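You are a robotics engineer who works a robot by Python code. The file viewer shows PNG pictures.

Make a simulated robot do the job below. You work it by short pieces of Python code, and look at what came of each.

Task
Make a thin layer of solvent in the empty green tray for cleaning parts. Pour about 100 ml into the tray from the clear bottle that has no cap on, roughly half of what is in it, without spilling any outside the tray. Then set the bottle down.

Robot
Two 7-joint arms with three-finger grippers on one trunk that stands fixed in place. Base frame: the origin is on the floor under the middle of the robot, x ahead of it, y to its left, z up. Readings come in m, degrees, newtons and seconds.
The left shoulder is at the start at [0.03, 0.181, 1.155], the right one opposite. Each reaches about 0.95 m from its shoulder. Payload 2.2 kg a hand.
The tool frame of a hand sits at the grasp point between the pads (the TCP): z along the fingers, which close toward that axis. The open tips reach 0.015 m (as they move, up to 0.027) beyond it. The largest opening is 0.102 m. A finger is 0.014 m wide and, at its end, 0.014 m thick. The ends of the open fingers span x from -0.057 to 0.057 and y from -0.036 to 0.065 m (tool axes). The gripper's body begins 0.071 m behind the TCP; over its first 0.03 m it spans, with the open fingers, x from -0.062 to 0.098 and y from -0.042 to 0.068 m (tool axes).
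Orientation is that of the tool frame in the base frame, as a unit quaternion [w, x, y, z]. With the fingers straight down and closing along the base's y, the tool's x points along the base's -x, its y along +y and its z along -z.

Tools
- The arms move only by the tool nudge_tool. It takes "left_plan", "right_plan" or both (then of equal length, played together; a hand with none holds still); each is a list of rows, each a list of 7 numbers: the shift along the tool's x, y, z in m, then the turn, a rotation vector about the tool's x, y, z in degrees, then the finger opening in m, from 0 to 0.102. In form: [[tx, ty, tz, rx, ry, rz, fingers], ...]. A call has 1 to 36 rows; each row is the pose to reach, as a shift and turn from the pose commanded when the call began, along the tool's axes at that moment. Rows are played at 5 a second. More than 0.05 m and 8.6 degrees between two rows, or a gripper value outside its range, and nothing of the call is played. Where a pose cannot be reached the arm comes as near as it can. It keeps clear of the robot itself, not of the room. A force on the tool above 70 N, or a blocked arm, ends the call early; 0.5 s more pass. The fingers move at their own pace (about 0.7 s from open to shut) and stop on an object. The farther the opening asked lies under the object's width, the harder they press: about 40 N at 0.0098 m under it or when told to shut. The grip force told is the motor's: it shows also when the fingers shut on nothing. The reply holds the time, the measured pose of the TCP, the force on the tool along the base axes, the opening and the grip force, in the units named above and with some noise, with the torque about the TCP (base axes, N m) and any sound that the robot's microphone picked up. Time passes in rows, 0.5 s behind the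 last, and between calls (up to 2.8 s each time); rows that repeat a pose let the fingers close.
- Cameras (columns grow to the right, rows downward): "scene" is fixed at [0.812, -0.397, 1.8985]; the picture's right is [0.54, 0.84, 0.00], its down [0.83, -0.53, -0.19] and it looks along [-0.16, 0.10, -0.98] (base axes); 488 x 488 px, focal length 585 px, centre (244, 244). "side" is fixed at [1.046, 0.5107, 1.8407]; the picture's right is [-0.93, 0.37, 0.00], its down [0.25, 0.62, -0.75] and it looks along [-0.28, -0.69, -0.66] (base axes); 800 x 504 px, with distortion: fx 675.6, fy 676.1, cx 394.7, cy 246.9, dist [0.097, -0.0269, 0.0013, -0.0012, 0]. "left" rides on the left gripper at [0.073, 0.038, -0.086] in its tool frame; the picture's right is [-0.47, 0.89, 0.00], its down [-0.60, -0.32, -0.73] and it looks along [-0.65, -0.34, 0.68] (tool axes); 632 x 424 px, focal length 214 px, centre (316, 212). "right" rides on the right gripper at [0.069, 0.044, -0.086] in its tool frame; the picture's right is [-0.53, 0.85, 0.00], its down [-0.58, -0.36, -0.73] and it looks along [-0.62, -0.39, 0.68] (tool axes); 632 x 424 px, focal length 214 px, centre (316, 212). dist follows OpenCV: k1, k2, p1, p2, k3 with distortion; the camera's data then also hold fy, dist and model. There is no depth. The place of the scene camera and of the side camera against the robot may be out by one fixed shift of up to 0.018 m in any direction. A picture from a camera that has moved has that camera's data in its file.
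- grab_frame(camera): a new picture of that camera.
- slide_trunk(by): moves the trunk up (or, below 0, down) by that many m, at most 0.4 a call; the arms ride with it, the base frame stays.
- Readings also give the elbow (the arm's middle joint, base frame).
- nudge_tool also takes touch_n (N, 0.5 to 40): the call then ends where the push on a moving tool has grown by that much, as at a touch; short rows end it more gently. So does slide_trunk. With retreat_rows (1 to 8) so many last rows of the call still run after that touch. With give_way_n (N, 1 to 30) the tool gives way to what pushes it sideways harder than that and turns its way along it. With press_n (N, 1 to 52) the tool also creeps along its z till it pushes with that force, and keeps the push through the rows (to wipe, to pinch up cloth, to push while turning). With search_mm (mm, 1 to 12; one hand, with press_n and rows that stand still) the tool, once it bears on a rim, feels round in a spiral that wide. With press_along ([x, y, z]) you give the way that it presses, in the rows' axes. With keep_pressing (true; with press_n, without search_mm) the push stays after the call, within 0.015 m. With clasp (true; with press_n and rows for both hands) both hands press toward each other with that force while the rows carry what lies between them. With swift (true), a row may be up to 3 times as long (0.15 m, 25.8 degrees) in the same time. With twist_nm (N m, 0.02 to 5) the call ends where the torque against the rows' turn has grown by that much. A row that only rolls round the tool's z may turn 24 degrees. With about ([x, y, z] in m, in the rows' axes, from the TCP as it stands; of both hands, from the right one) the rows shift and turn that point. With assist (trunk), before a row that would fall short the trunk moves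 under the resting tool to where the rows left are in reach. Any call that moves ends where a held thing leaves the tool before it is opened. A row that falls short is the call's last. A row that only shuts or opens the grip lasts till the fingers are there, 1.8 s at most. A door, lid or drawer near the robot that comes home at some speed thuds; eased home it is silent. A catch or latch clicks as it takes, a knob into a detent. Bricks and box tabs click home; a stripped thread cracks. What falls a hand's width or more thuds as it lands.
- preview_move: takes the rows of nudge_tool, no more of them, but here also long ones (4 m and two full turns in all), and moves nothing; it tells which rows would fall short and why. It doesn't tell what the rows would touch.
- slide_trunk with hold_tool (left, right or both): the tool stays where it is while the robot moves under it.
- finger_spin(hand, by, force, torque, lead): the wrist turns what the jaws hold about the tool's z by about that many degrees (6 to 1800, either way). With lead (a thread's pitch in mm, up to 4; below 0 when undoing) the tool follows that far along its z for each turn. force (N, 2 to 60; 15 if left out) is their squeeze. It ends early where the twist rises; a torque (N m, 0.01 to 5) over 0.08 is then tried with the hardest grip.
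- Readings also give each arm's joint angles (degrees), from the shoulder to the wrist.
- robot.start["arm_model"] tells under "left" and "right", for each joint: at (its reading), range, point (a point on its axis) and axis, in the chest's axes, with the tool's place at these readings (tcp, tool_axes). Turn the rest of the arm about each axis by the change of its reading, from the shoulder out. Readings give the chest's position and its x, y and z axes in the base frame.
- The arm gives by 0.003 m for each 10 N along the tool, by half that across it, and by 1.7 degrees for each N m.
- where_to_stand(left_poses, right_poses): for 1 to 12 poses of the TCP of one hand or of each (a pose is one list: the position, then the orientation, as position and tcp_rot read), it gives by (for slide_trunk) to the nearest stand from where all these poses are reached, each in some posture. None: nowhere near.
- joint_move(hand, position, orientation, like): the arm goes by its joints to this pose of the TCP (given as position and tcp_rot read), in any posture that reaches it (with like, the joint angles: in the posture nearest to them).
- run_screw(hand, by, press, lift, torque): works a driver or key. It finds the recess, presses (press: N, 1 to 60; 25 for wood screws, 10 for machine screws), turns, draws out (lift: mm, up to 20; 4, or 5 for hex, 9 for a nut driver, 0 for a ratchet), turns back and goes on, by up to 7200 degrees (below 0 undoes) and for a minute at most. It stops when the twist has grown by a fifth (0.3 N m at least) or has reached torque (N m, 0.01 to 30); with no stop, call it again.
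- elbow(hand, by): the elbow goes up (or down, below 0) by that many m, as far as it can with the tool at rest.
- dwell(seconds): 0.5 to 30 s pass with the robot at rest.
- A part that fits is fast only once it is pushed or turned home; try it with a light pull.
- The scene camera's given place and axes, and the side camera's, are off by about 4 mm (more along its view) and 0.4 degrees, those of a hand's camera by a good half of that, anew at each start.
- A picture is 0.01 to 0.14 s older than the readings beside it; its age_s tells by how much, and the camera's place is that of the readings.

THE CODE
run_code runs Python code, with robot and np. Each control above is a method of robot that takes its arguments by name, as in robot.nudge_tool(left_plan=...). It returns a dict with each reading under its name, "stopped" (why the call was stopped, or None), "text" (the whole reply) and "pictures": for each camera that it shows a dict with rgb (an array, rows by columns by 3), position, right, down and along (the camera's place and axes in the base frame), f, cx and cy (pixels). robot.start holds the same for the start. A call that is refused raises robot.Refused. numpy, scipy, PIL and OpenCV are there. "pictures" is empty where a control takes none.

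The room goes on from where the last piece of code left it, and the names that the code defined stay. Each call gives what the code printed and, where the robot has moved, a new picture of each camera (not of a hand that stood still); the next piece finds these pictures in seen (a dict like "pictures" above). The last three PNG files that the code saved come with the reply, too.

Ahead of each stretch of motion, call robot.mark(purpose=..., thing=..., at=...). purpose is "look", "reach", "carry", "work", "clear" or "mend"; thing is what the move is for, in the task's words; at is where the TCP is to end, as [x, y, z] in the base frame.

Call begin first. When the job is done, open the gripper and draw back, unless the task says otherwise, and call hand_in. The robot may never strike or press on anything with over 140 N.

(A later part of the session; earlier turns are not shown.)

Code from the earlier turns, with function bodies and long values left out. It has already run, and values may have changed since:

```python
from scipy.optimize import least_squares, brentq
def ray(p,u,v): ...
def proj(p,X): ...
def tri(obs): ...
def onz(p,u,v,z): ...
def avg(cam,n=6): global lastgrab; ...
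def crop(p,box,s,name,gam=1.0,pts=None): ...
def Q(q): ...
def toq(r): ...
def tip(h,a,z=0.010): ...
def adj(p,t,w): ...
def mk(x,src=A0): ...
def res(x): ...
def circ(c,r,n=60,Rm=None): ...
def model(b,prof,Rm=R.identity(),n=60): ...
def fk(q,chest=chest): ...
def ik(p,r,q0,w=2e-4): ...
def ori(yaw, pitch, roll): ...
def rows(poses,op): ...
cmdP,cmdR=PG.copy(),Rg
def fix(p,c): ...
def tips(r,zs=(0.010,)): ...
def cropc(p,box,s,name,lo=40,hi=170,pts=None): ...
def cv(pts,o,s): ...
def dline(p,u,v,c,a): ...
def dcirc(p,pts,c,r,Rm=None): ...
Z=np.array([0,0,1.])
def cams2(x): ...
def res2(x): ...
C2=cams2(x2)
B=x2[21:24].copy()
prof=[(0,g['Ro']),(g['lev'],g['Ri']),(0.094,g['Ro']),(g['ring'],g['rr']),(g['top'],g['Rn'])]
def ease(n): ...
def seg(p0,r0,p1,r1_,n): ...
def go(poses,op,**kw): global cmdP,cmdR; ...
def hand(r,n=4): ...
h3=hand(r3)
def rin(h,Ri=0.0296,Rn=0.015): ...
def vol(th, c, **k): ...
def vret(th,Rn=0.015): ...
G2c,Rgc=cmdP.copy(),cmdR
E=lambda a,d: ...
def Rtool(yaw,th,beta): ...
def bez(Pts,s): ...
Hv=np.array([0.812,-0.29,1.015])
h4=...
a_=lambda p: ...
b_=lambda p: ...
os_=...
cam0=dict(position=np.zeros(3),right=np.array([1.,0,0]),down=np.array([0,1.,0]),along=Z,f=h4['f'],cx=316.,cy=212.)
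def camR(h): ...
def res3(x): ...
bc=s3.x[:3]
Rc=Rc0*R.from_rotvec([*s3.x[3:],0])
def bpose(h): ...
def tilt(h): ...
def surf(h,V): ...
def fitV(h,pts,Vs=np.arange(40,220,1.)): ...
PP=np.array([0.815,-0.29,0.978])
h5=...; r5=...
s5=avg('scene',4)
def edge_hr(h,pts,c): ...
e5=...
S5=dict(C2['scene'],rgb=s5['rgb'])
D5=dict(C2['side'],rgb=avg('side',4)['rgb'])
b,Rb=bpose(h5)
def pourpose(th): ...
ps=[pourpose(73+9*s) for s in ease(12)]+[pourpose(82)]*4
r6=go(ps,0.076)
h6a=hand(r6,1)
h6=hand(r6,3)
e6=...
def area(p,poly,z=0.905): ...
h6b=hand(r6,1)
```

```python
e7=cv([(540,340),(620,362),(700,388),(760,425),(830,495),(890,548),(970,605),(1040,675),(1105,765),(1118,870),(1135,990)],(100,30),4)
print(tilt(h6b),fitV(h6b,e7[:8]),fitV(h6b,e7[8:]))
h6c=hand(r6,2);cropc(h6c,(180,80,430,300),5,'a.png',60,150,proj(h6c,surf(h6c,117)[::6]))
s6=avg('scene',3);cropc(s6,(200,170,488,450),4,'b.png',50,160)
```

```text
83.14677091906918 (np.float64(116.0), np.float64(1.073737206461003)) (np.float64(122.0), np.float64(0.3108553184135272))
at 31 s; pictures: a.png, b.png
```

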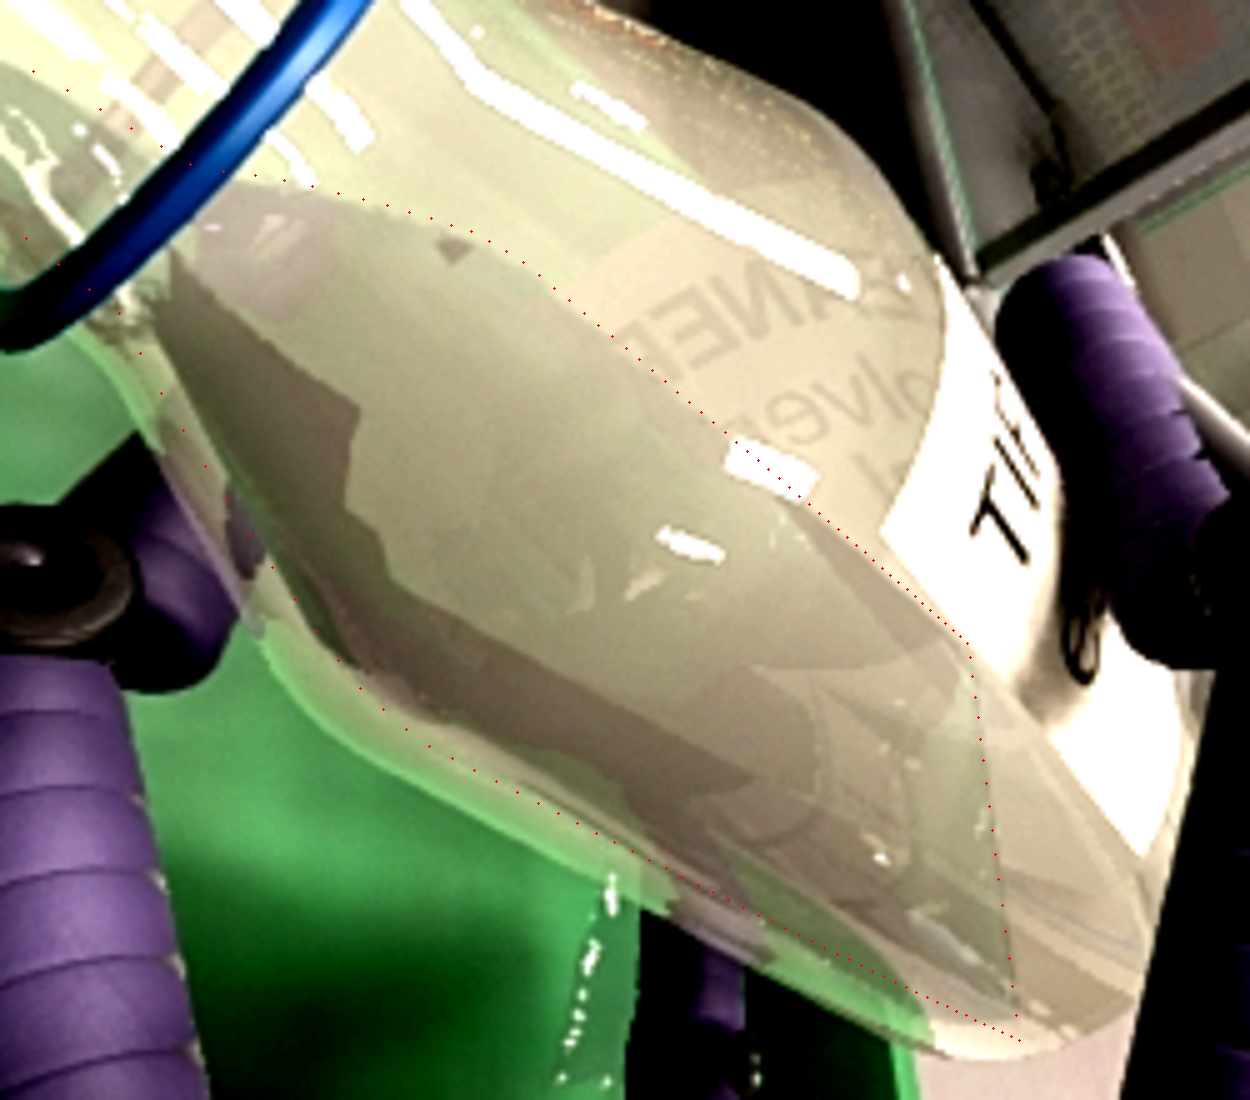

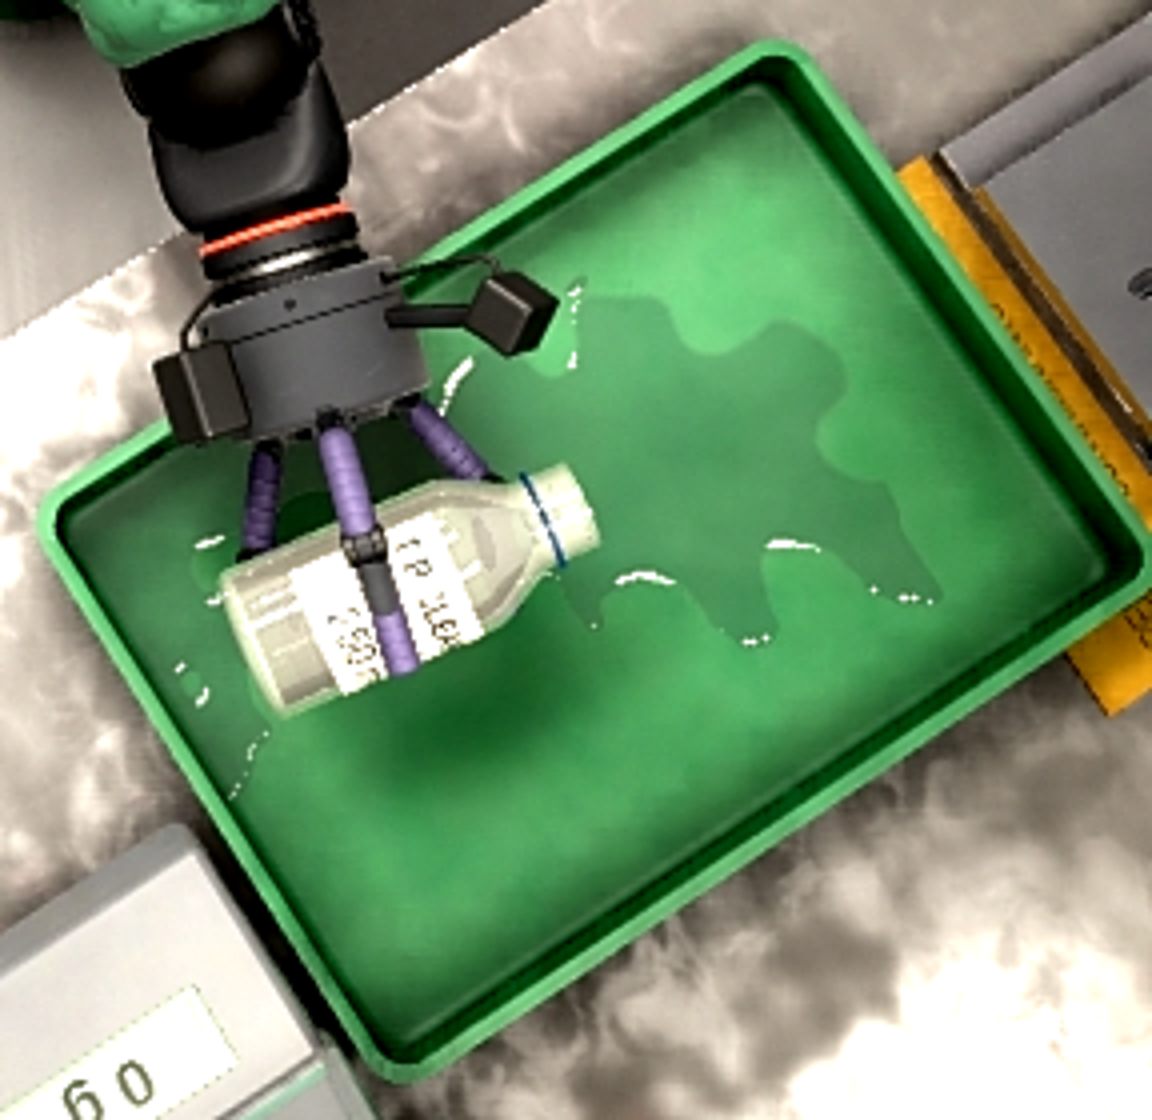

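```python
ps=[pourpose(82+4.7*s) for s in ease(7)]+[pourpose(86.7)]*10
r7=go(ps,0.076);h7=hand(r7,1);d7=avg('side',1)
print(tilt(h7),vret(tilt(h7)))
p0=cmdP.copy()
ps=[(p0+(Hv-p0)*s,Rtool(-10,86.7+(20-86.7)*s,7*(1-s))) for s in ease(18)]
robot.mark(purpose="work",thing="tip the clear bottle back to end the pour",at=[float(v) for v in Hv])
r8=go(ps,0.076)
cropc(h7,(100,30,430,300),4,'a.png',70,170,proj(h7,surf(h7,78)[::5]))
```

```text
t: 36.8
right_position: [0.814, -0.29, 0.9806]
right_tcp_rot: [0.508, 0.618, 0.429, 0.419]
right_wrist_force: [-0.3, -0.8, -1.3]
right_mean force: [-0.04, -0.28, -1.36]
right_ft_torque: [0.01, -0.02, -0.04]
right_opening: 0.0797
right_grasp_force: 21.9
right_joint angles: [9.2, 52.4, 17.5, 74.2, 10.2, -53.0, 69.5]
right_elbow: [0.3627, -0.2813, 1.2666]
right joints allow a turn about the tool's z of: [100.0, -240.0]
trunk travel left (down, up): [-0.239, 0.301]
chest position: [0.0045, -0.001, 1.154]
stopped None err [-0.001   0.      0.0012] [ 0.26 -0.01  0.13]
87.65780588848544 74.28412440155336
t: 40.9
right_position: [0.813, -0.2895, 1.0146]
right_tcp_rot: [0.173, 0.742, 0.041, 0.647]
right_wrist_force: [-0.7, -0.1, -2.4]
right_ft_torque: [0.01, -0.01, 0.03]
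right_opening: 0.0797
right_grasp_force: 22.0
right_joint angles: [9.7, 46.9, 19.5, 76.2, 4.3, -51.3, 139.6]
right_elbow: [0.3472, -0.2876, 1.2938]
right joints allow a turn about the tool's z of: [30.0, -310.0]
trunk travel left (down, up): [-0.239, 0.301]
chest position: [0.0044, -0.0011, 1.154]
stopped None err [ 0.001   0.0005 -0.0004] [-0.   -0.01  0.11]
at 41 s; pictures: scene, right, side, a.png
```

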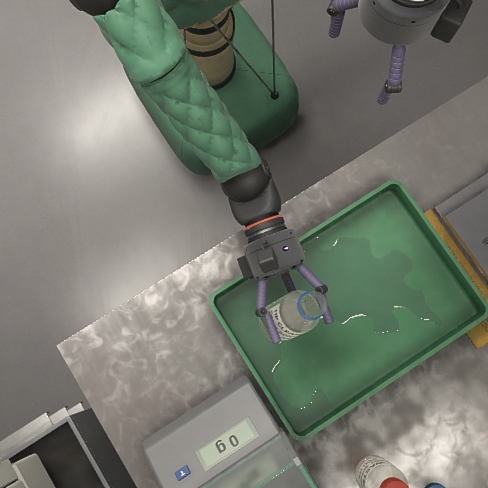

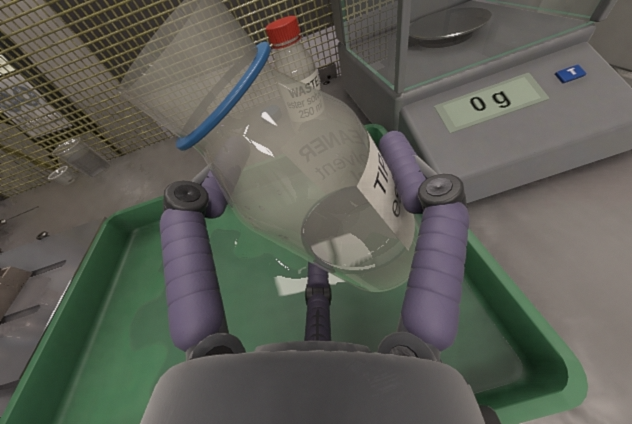

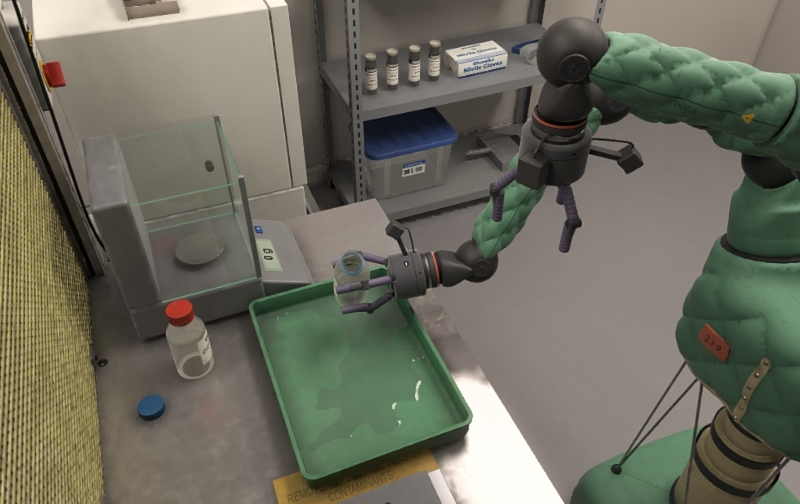

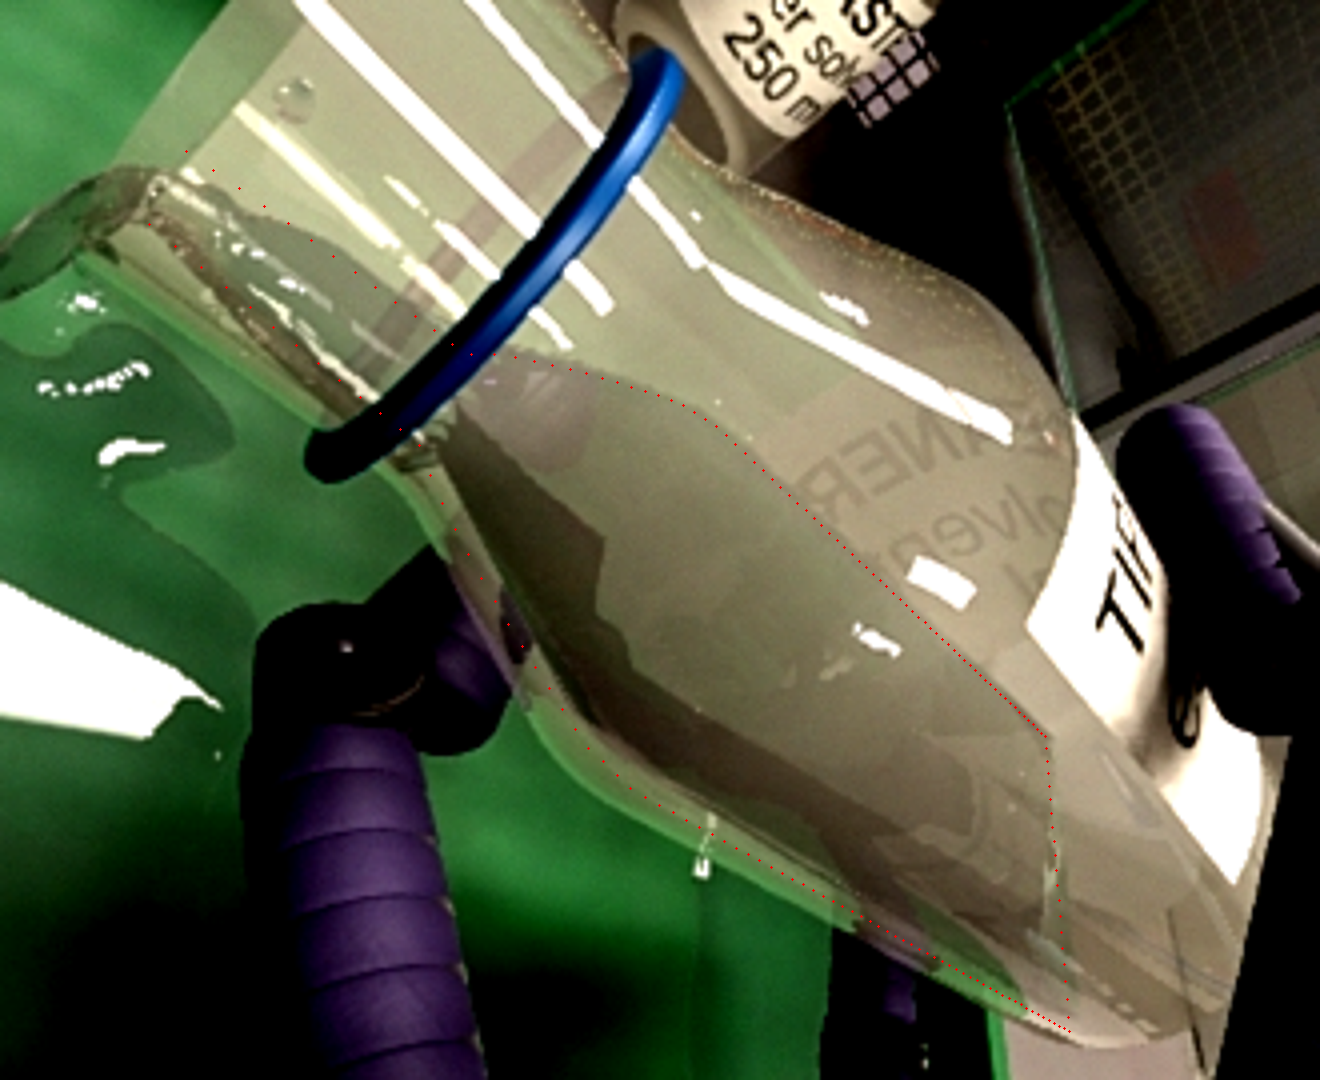

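```python
h8=hand(r8,3);print(tilt(h8));cropc(h8,(220,110,440,300),6,'a.png',50,170);cropc(h8,(220,110,440,300),6,'b.png',50,170,proj(h8,surf(h8,81)[::3]))
```

```text
21.31994329261411
at 41 s; pictures: a.png, b.png
```

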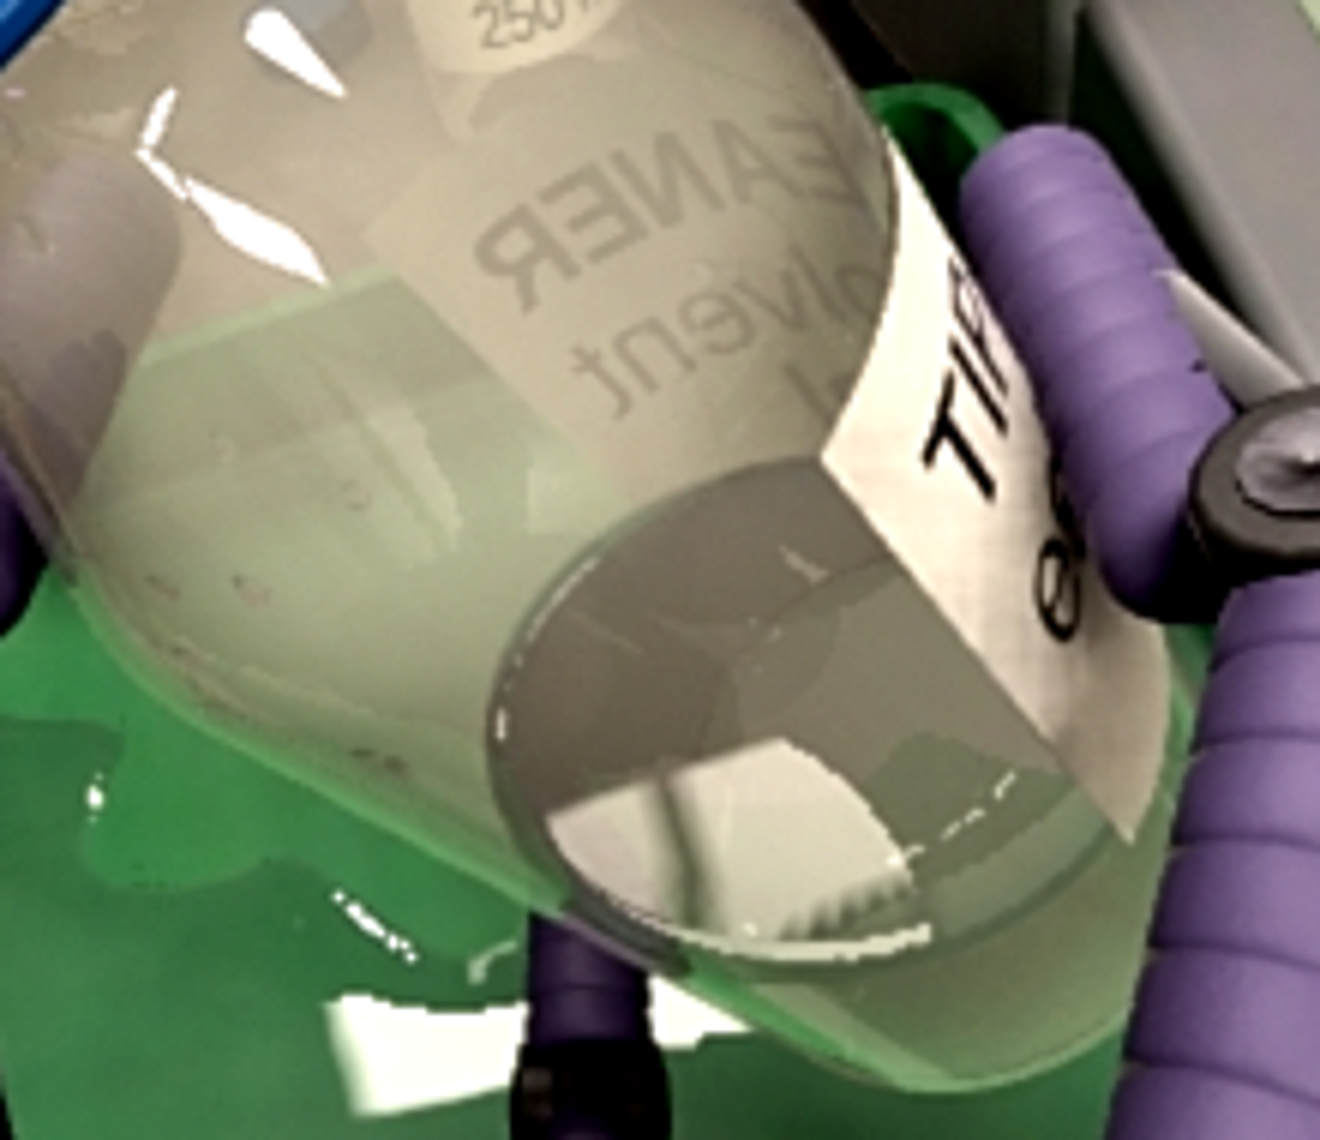

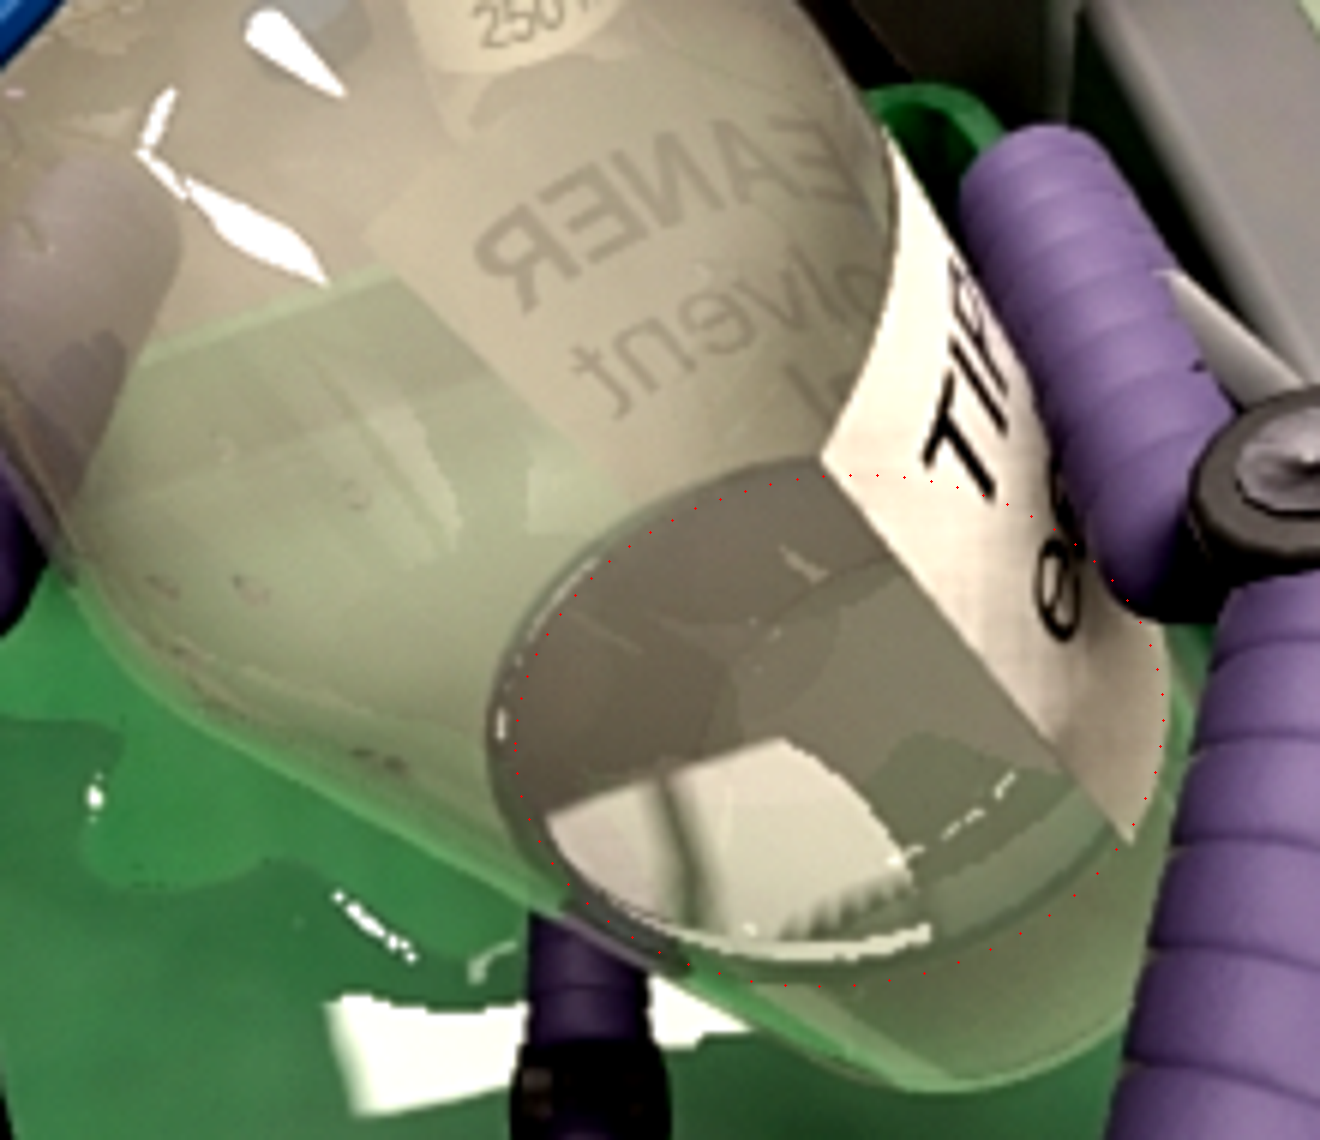

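```python
e4=b_([(248,630),(270,530),(350,410),(450,335),(570,282),(700,258),(830,263),(290,745),(400,810),(560,842),(720,828),(860,765)])
e8=b_([(485,740),(500,655),(550,575),(630,510),(720,468),(800,455),(505,835),(570,905),(680,960),(800,977),(900,968),(1000,925),(1080,860)])
print(fitV(h4,e4),fitV(h8,e8))
def fitlev(h,pts):
    b,Rb=bpose(h);ct=Rb.apply(Z)[2]
    f=lambda x:(np.abs(edge_hr(h,pts,x[0]*ct)[:,1])-x[1])*1000
    s=least_squares(f,[0.05,0.029],x_scale=.001);return s.x,np.std(s.fun)
print(fitlev(h4,e4),fitlev(h8,e8))
print([round(dline(cam0,u,v,bc,Rc.apply(Z)),4) for u,v in os_['Ro']],[round(dline(cam0,u,v,bc,Rc.apply(Z)),4) for u,v in os_['Ri']],[round(dline(cam0,u,v,bc,Rc.apply(Z)),4) for u,v in os_['Rn']])
b,Rb=bpose(h8);D8=dict(C2['side'],rgb=avg('side',4)['rgb']);crop(D8,(320,240,400,325),12,'a.png',1,proj(D8,surf(h8,92)[::6]))
```

```text
(np.float64(181.0), np.float64(1.6375643329330425)) (np.float64(93.0), np.float64(1.0595858522131767))
(array([0.06672501, 0.03036656]), np.float64(0.46081767513074384)) (array([0.03497239, 0.03007712]), np.float64(0.22230253206197575))
[np.float64(0.0317), np.float64(0.0318), np.float64(0.032), np.float64(0.0315), np.float64(0.032), np.float64(0.0323), np.float64(0.0318)] [np.float64(0.0303), np.float64(0.0296), np.float64(0.0291)] [np.float64(0.0177), np.float64(0.0178), np.float64(0.0179), np.float64(0.0179), np.float64(0.0179), np.float64(0.0179)]
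at 41 s; pictures: a.png
```

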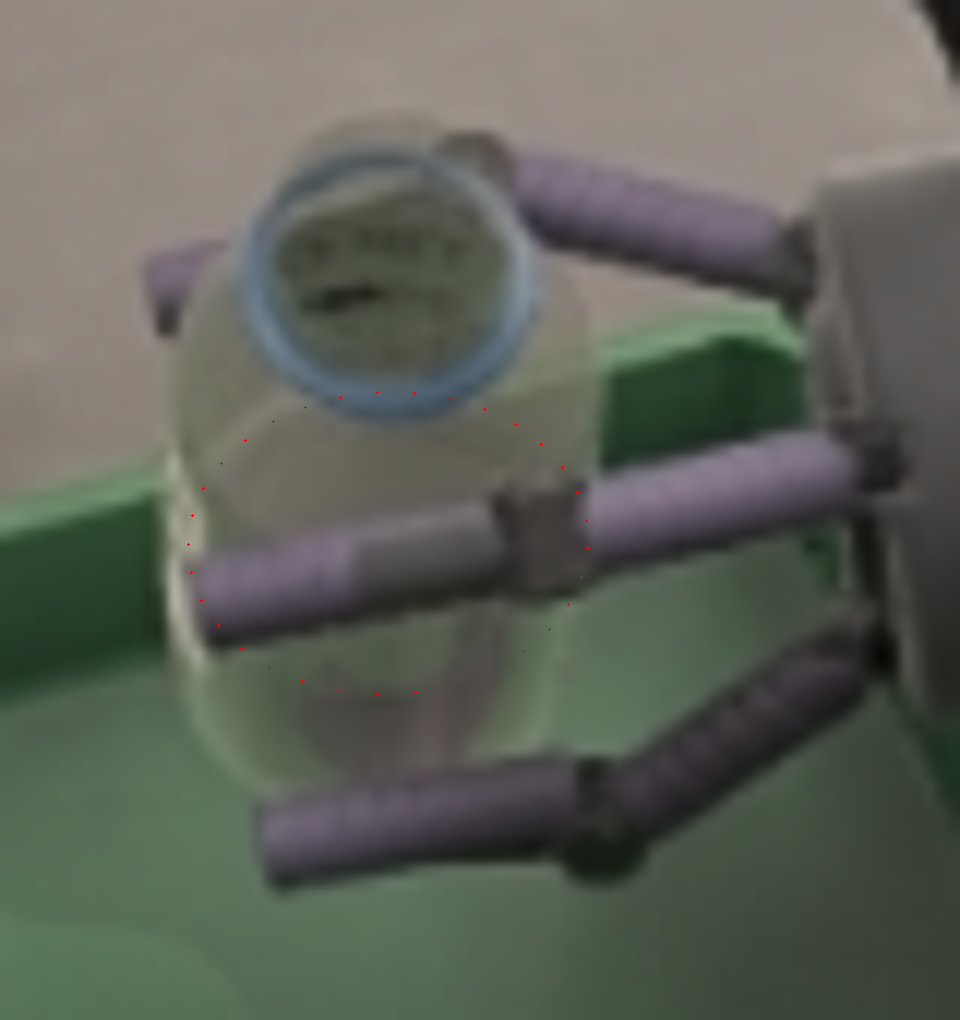

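```python
from scipy.interpolate import PchipInterpolator
thf=87.9;p0=pourpose(thf)[0]
f=PchipInterpolator([-1,0,3,7,11,15,20,21],[20,20,30,56,76,84.5,thf,thf])
def tp(th): s=(th-20)/(thf-20);return (Hv+(p0-Hv)*s,Rtool(-10,th,7*s))
ps=[tp(float(f(i))) for i in range(1,21)]+[tp(thf)]*5
robot.mark(purpose="work",thing="pour solvent from the clear bottle into the green tray",at=[float(v) for v in p0])
r9=go(ps,0.076);h9=hand(r9,1);print(tilt(h9))
robot.mark(purpose="work",thing="tip the clear bottle back to end the pour",at=[float(v) for v in Hv])
r10=go([tp(thf+(20-thf)*s) for s in ease(18)],0.076)
h10=hand(r10,3)
cropc(h9,(100,30,430,300),4,'a.png',70,170,proj(h9,surf(h9,68)[::5]));cropc(h10,(220,110,440,300),6,'b.png',50,170,proj(h10,surf(h10,81)[::3]))
```

```text
t: 45.9
right_position: [0.8148, -0.2895, 0.9791]
right_tcp_rot: [0.514, 0.614, 0.436, 0.411]
right_wrist_force: [0.8, 0.7, -0.3]
right_mean force: [0.08, -0.22, -1.59]
right_ft_torque: [-0.01, 0.02, 0.0]
right_opening: 0.0797
right_grasp_force: 22.0
right_joint angles: [9.1, 51.6, 19.7, 72.6, 10.6, -52.8, 67.8]
right_elbow: [0.3637, -0.2795, 1.2679]
right joints allow a turn about the tool's z of: [100.0, -240.0]
trunk travel left (down, up): [-0.239, 0.301]
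chest position: [0.0045, -0.001, 1.154]
stopped None err [-0.0002  0.0005 -0.0004] [0.05 0.27 0.07]
89.16837453686826
t: 50.0
right_position: [0.8123, -0.2884, 1.0139]
right_tcp_rot: [0.175, 0.742, 0.04, 0.646]
right_wrist_force: [-0.9, -0.2, -0.7]
right_ft_torque: [0.03, 0.0, 0.01]
right_opening: 0.0797
right_grasp_force: 21.2
right_joint angles: [9.7, 46.0, 21.8, 74.6, 4.5, -51.2, 139.4]
right_elbow: [0.3468, -0.2899, 1.2903]
right joints allow a turn about the tool's z of: [30.0, -310.0]
trunk travel left (down, up): [-0.239, 0.301]
chest position: [0.0044, -0.0011, 1.154]
stopped None err [ 0.0003  0.0016 -0.0011] [-0.1   0.04 -0.14]
at 50 s; pictures: scene, side, a.png, b.png
```

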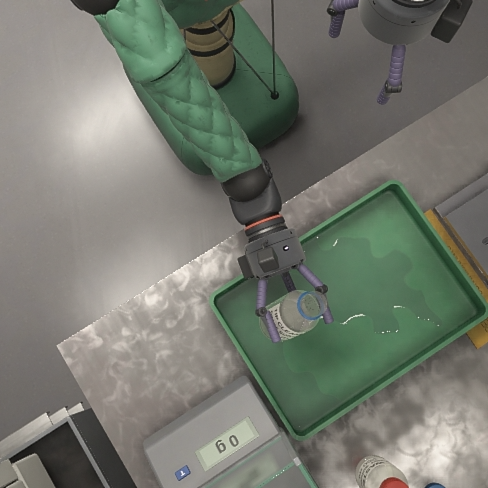

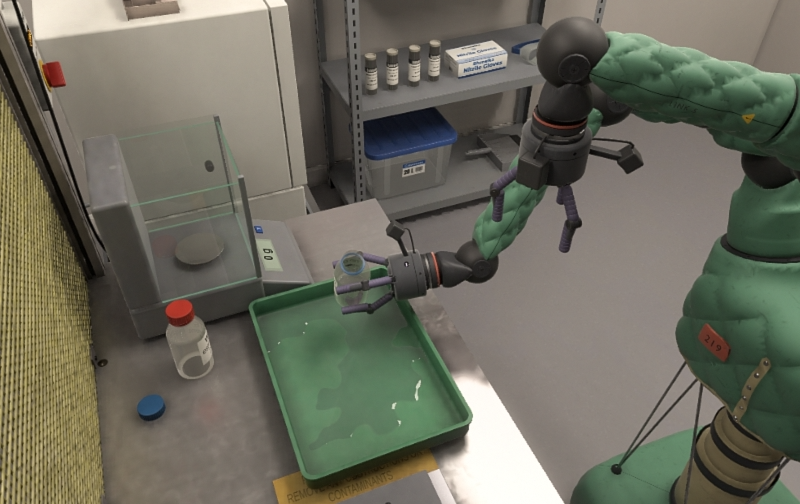

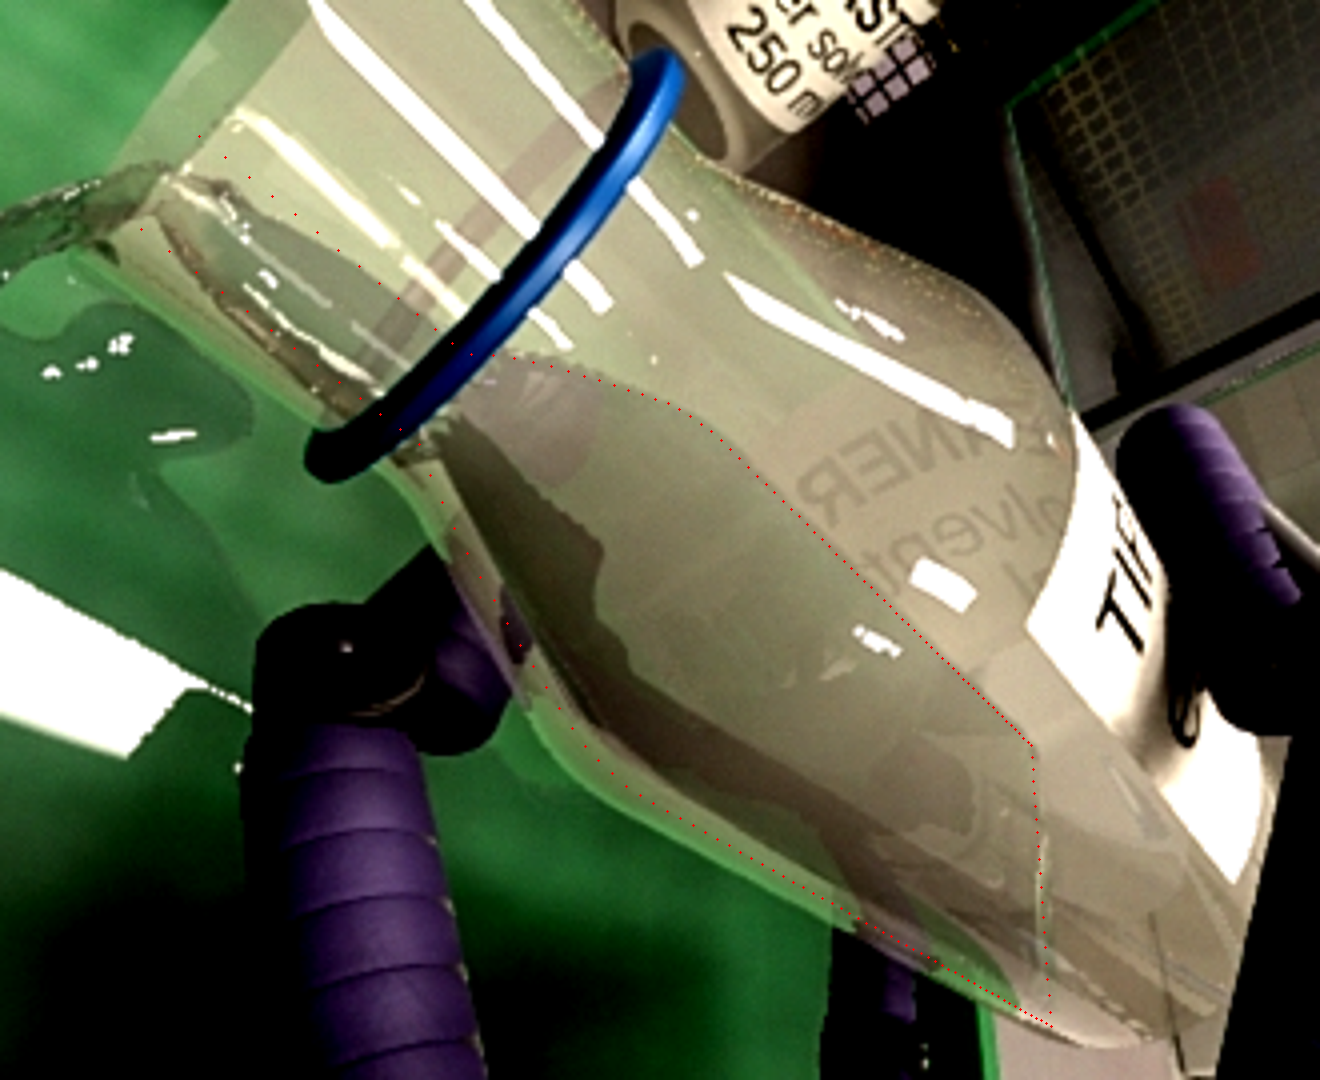

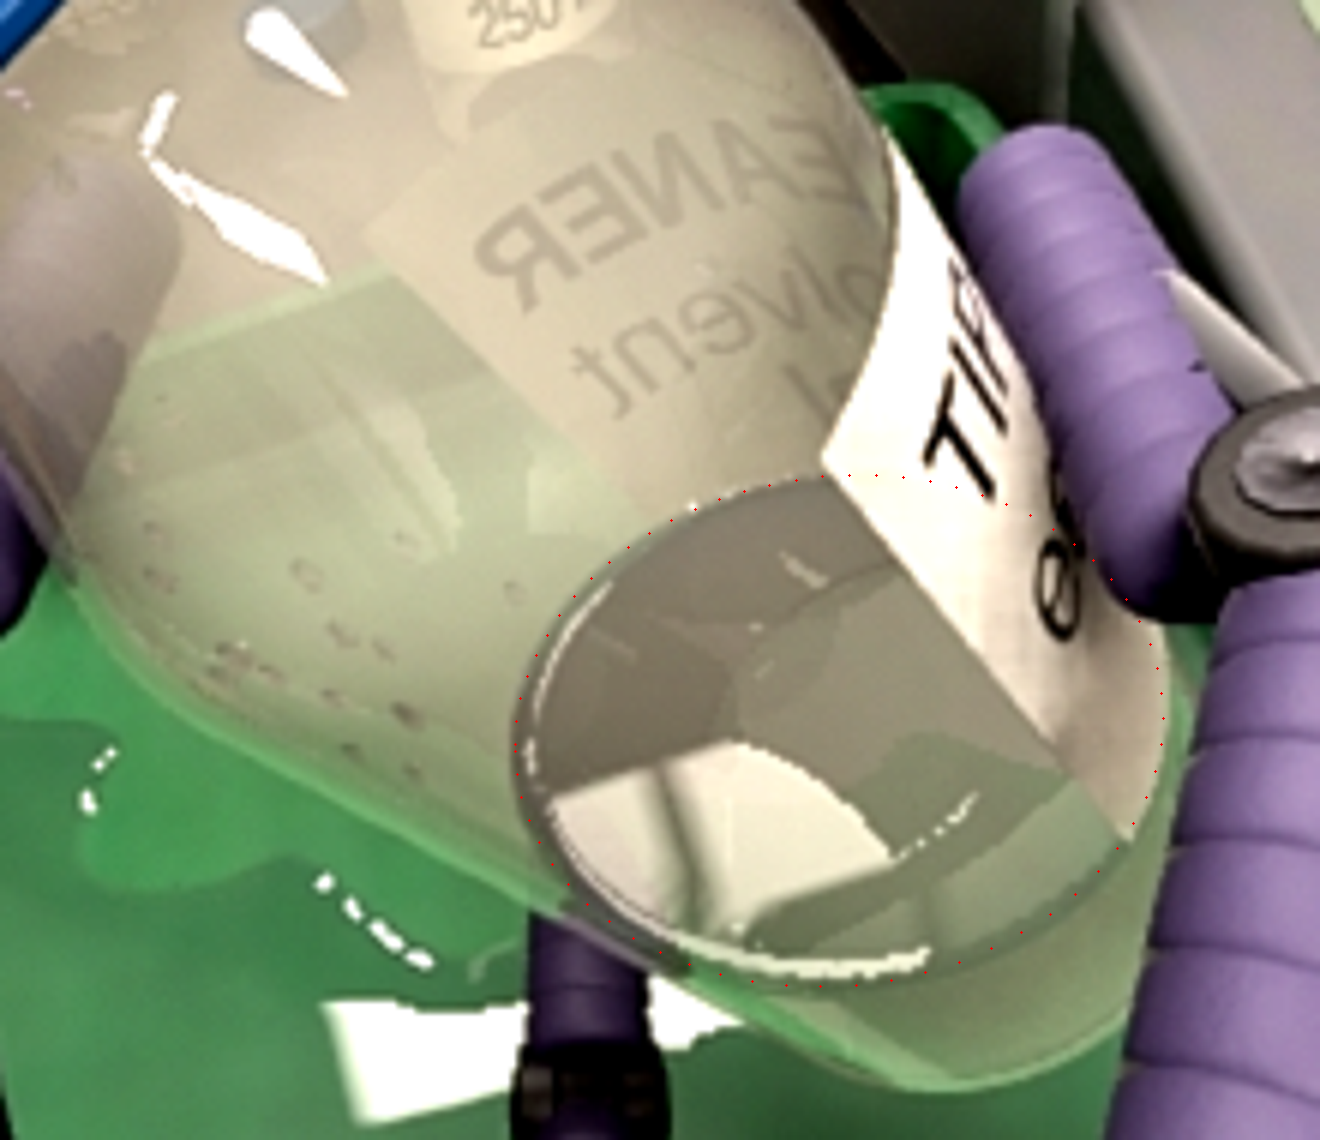

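```python
Pe=G2c+[0.001,0,0.004]
cp=[cmdP.copy(),Hv+[-.01,-.1,.025],Pe+[0,.03,.085],Pe+[0,0,.09],Pe]
ps=[]
for s in ease(22):
    p=bez(cp,s);f=(p[1]-Pe[1])/(Hv[1]-Pe[1]);ps.append((p,Rtool(-32.5+22.5*f,-0.8+20.8*f**3,0)))
pv=robot.preview_move(right_plan=rows(ps,0.076));print(pv['text'])
if pv['text'].startswith('every row'):
    robot.mark(purpose="carry",thing="clear bottle that has no cap on",at=[float(v) for v in G2c])
    r11=go(ps,0.076)
    if not r11['stopped']:
        Re=ps[-1][1]
        r12=go([(Pe-[0,0,0.001*i],Re) for i in range(1,8)],0.076,touch_n=2.5)
        h12=hand(r12,2);print(bpose(h12)[0],B,tilt(h12),bpose(h3)[0],tilt(h3))
```

```text
every row is in reach
t: 54.7
right_position: [0.7673, -0.5763, 0.9629]
right_tcp_rot: [0.168, 0.71, -0.224, 0.646]
right_wrist_force: [-0.1, 0.0, -0.6]
right_ft_torque: [-0.01, -0.05, 0.04]
right_opening: 0.0797
right_grasp_force: 21.6
right_joint angles: [29.9, 54.3, 14.4, 63.0, 3.1, -46.4, 163.6]
right_elbow: [0.3267, -0.3875, 1.2314]
right joints allow a turn about the tool's z of: [0.0, -330.0]
trunk travel left (down, up): [-0.239, 0.301]
chest position: [0.0047, -0.002, 1.1531]
stopped None err [ 0.0014 -0.0014 -0.0009] [ 0.12 -0.09  0.07]
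t: 56.7
right_position: [0.7664, -0.5766, 0.9597]
right_tcp_rot: [0.167, 0.71, -0.224, 0.646]
right_wrist_force: [0.7, 0.7, 2.1]
right_ft_torque: [0.05, -0.06, -0.01]
right_opening: 0.0797
right_grasp_force: 21.4
right_joint angles: [30.0, 54.7, 14.5, 62.7, 3.0, -46.7, 163.9]
right_elbow: [0.3263, -0.3888, 1.2265]
right joints allow a turn about the tool's z of: [0.0, -330.0]
trunk travel left (down, up): [-0.239, 0.301]
chest position: [0.0044, -0.0018, 1.1531]
stopped in row 7 (right hand): the force on the tool changed by as much as was asked; the commanded pose now lies on the row's line, as far along as the tool got
stopped stopped in row 7 (right hand): the force on the tool changed by as much as was asked; the commanded pose now lies on the row's line, as far along as the tool got err [ 0.0005 -0.0017  0.0029] [ 0.2  -0.11  0.14]
[ 0.75548543 -0.58251049  0.90077992] [ 0.75539472 -0.58289192  0.901068  ] 0.24257104221550693 [ 0.75434275 -0.58313914  0.90166649] 1.2287918753975395
at 57 s; pictures: scene, right, side
```

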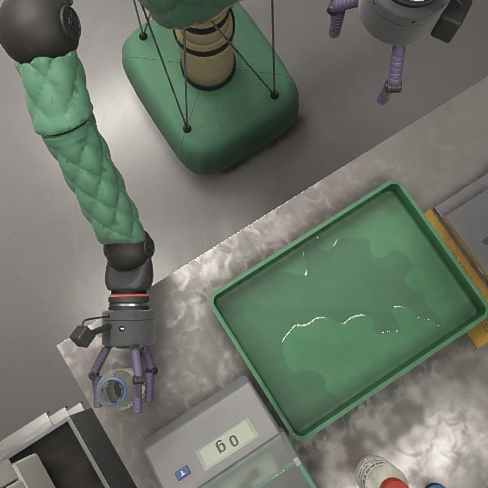

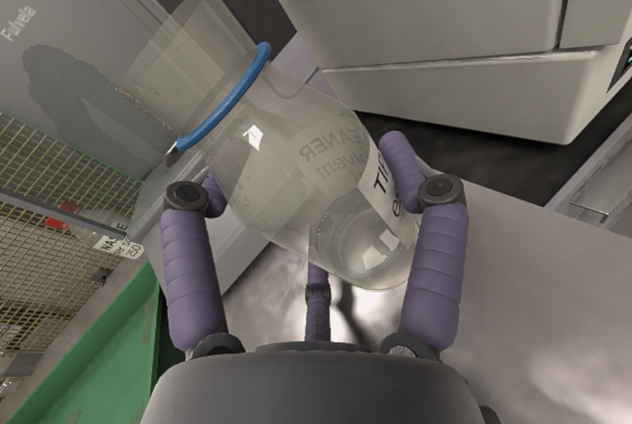

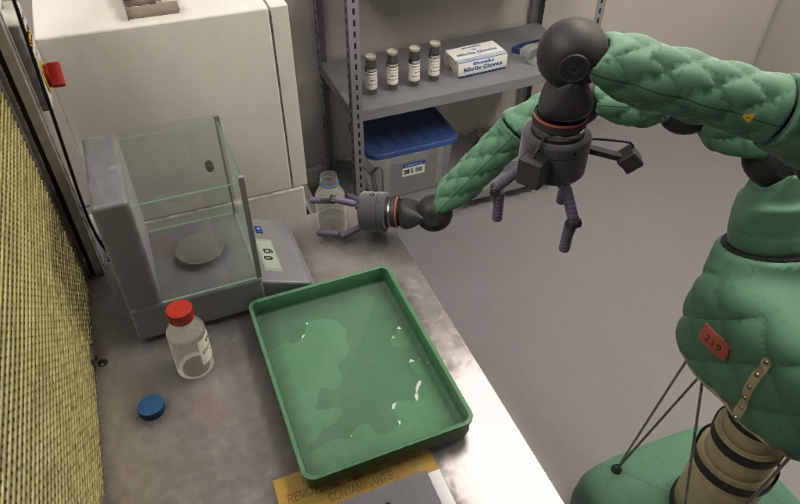

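```python
p0,r0=cmdP.copy(),cmdR
p1=p0+[0,0,0.007];p2=p1+r0.apply([0,0,-0.14])+[0,0,0.03]
ps=[(p0,r0)]*3+[(p0+(p1-p0)*s,r0) for s in(0.3,0.7,1)]+seg(p1,r0,p2,r0,11)
op=[0.088]*4+[0.095]+[0.102]*12
pv=robot.preview_move(right_plan=rows(ps,op));print(pv['text'])
if pv['text'].startswith('every row'):
    robot.mark(purpose="clear",thing="clear bottle that has no cap on",at=[float(v) for v in p2])
    r13=go(ps,op);h13=hand(r13,4)
    crop(h13,(240,20,420,220),6,'a.png',0.8,proj(h13,model(B,[(0.0671,.0296),(0.031,.0296),prof[3]])))
    crop(avg('scene',4),(40,160,488,488),3,'b.png');crop(avg('side',4),(200,150,540,504),4,'c.png')
```

```text
every row is in reach
t: 61.1
right_position: [0.6501, -0.5011, 1.0118]
right_tcp_rot: [0.168, 0.711, -0.226, 0.645]
right_wrist_force: [-0.3, 0.3, 0.0]
right_ft_torque: [0.01, -0.02, -0.03]
right_opening: 0.0995
right_grasp_force: 0.1
right_joint angles: [27.9, 29.0, 27.1, 92.7, 4.8, -63.5, 163.6]
right_elbow: [0.2661, -0.3788, 1.3308]
right joints allow a turn about the tool's z of: [0.0, -330.0]
trunk travel left (down, up): [-0.239, 0.301]
chest position: [0.004, -0.0013, 1.1538]
stopped None err [ 0.0017  0.0017 -0.0002] [ 0.11  0.14 -0.23]
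at 61 s; pictures: scene, right, side, a.png, b.png, c.png
```

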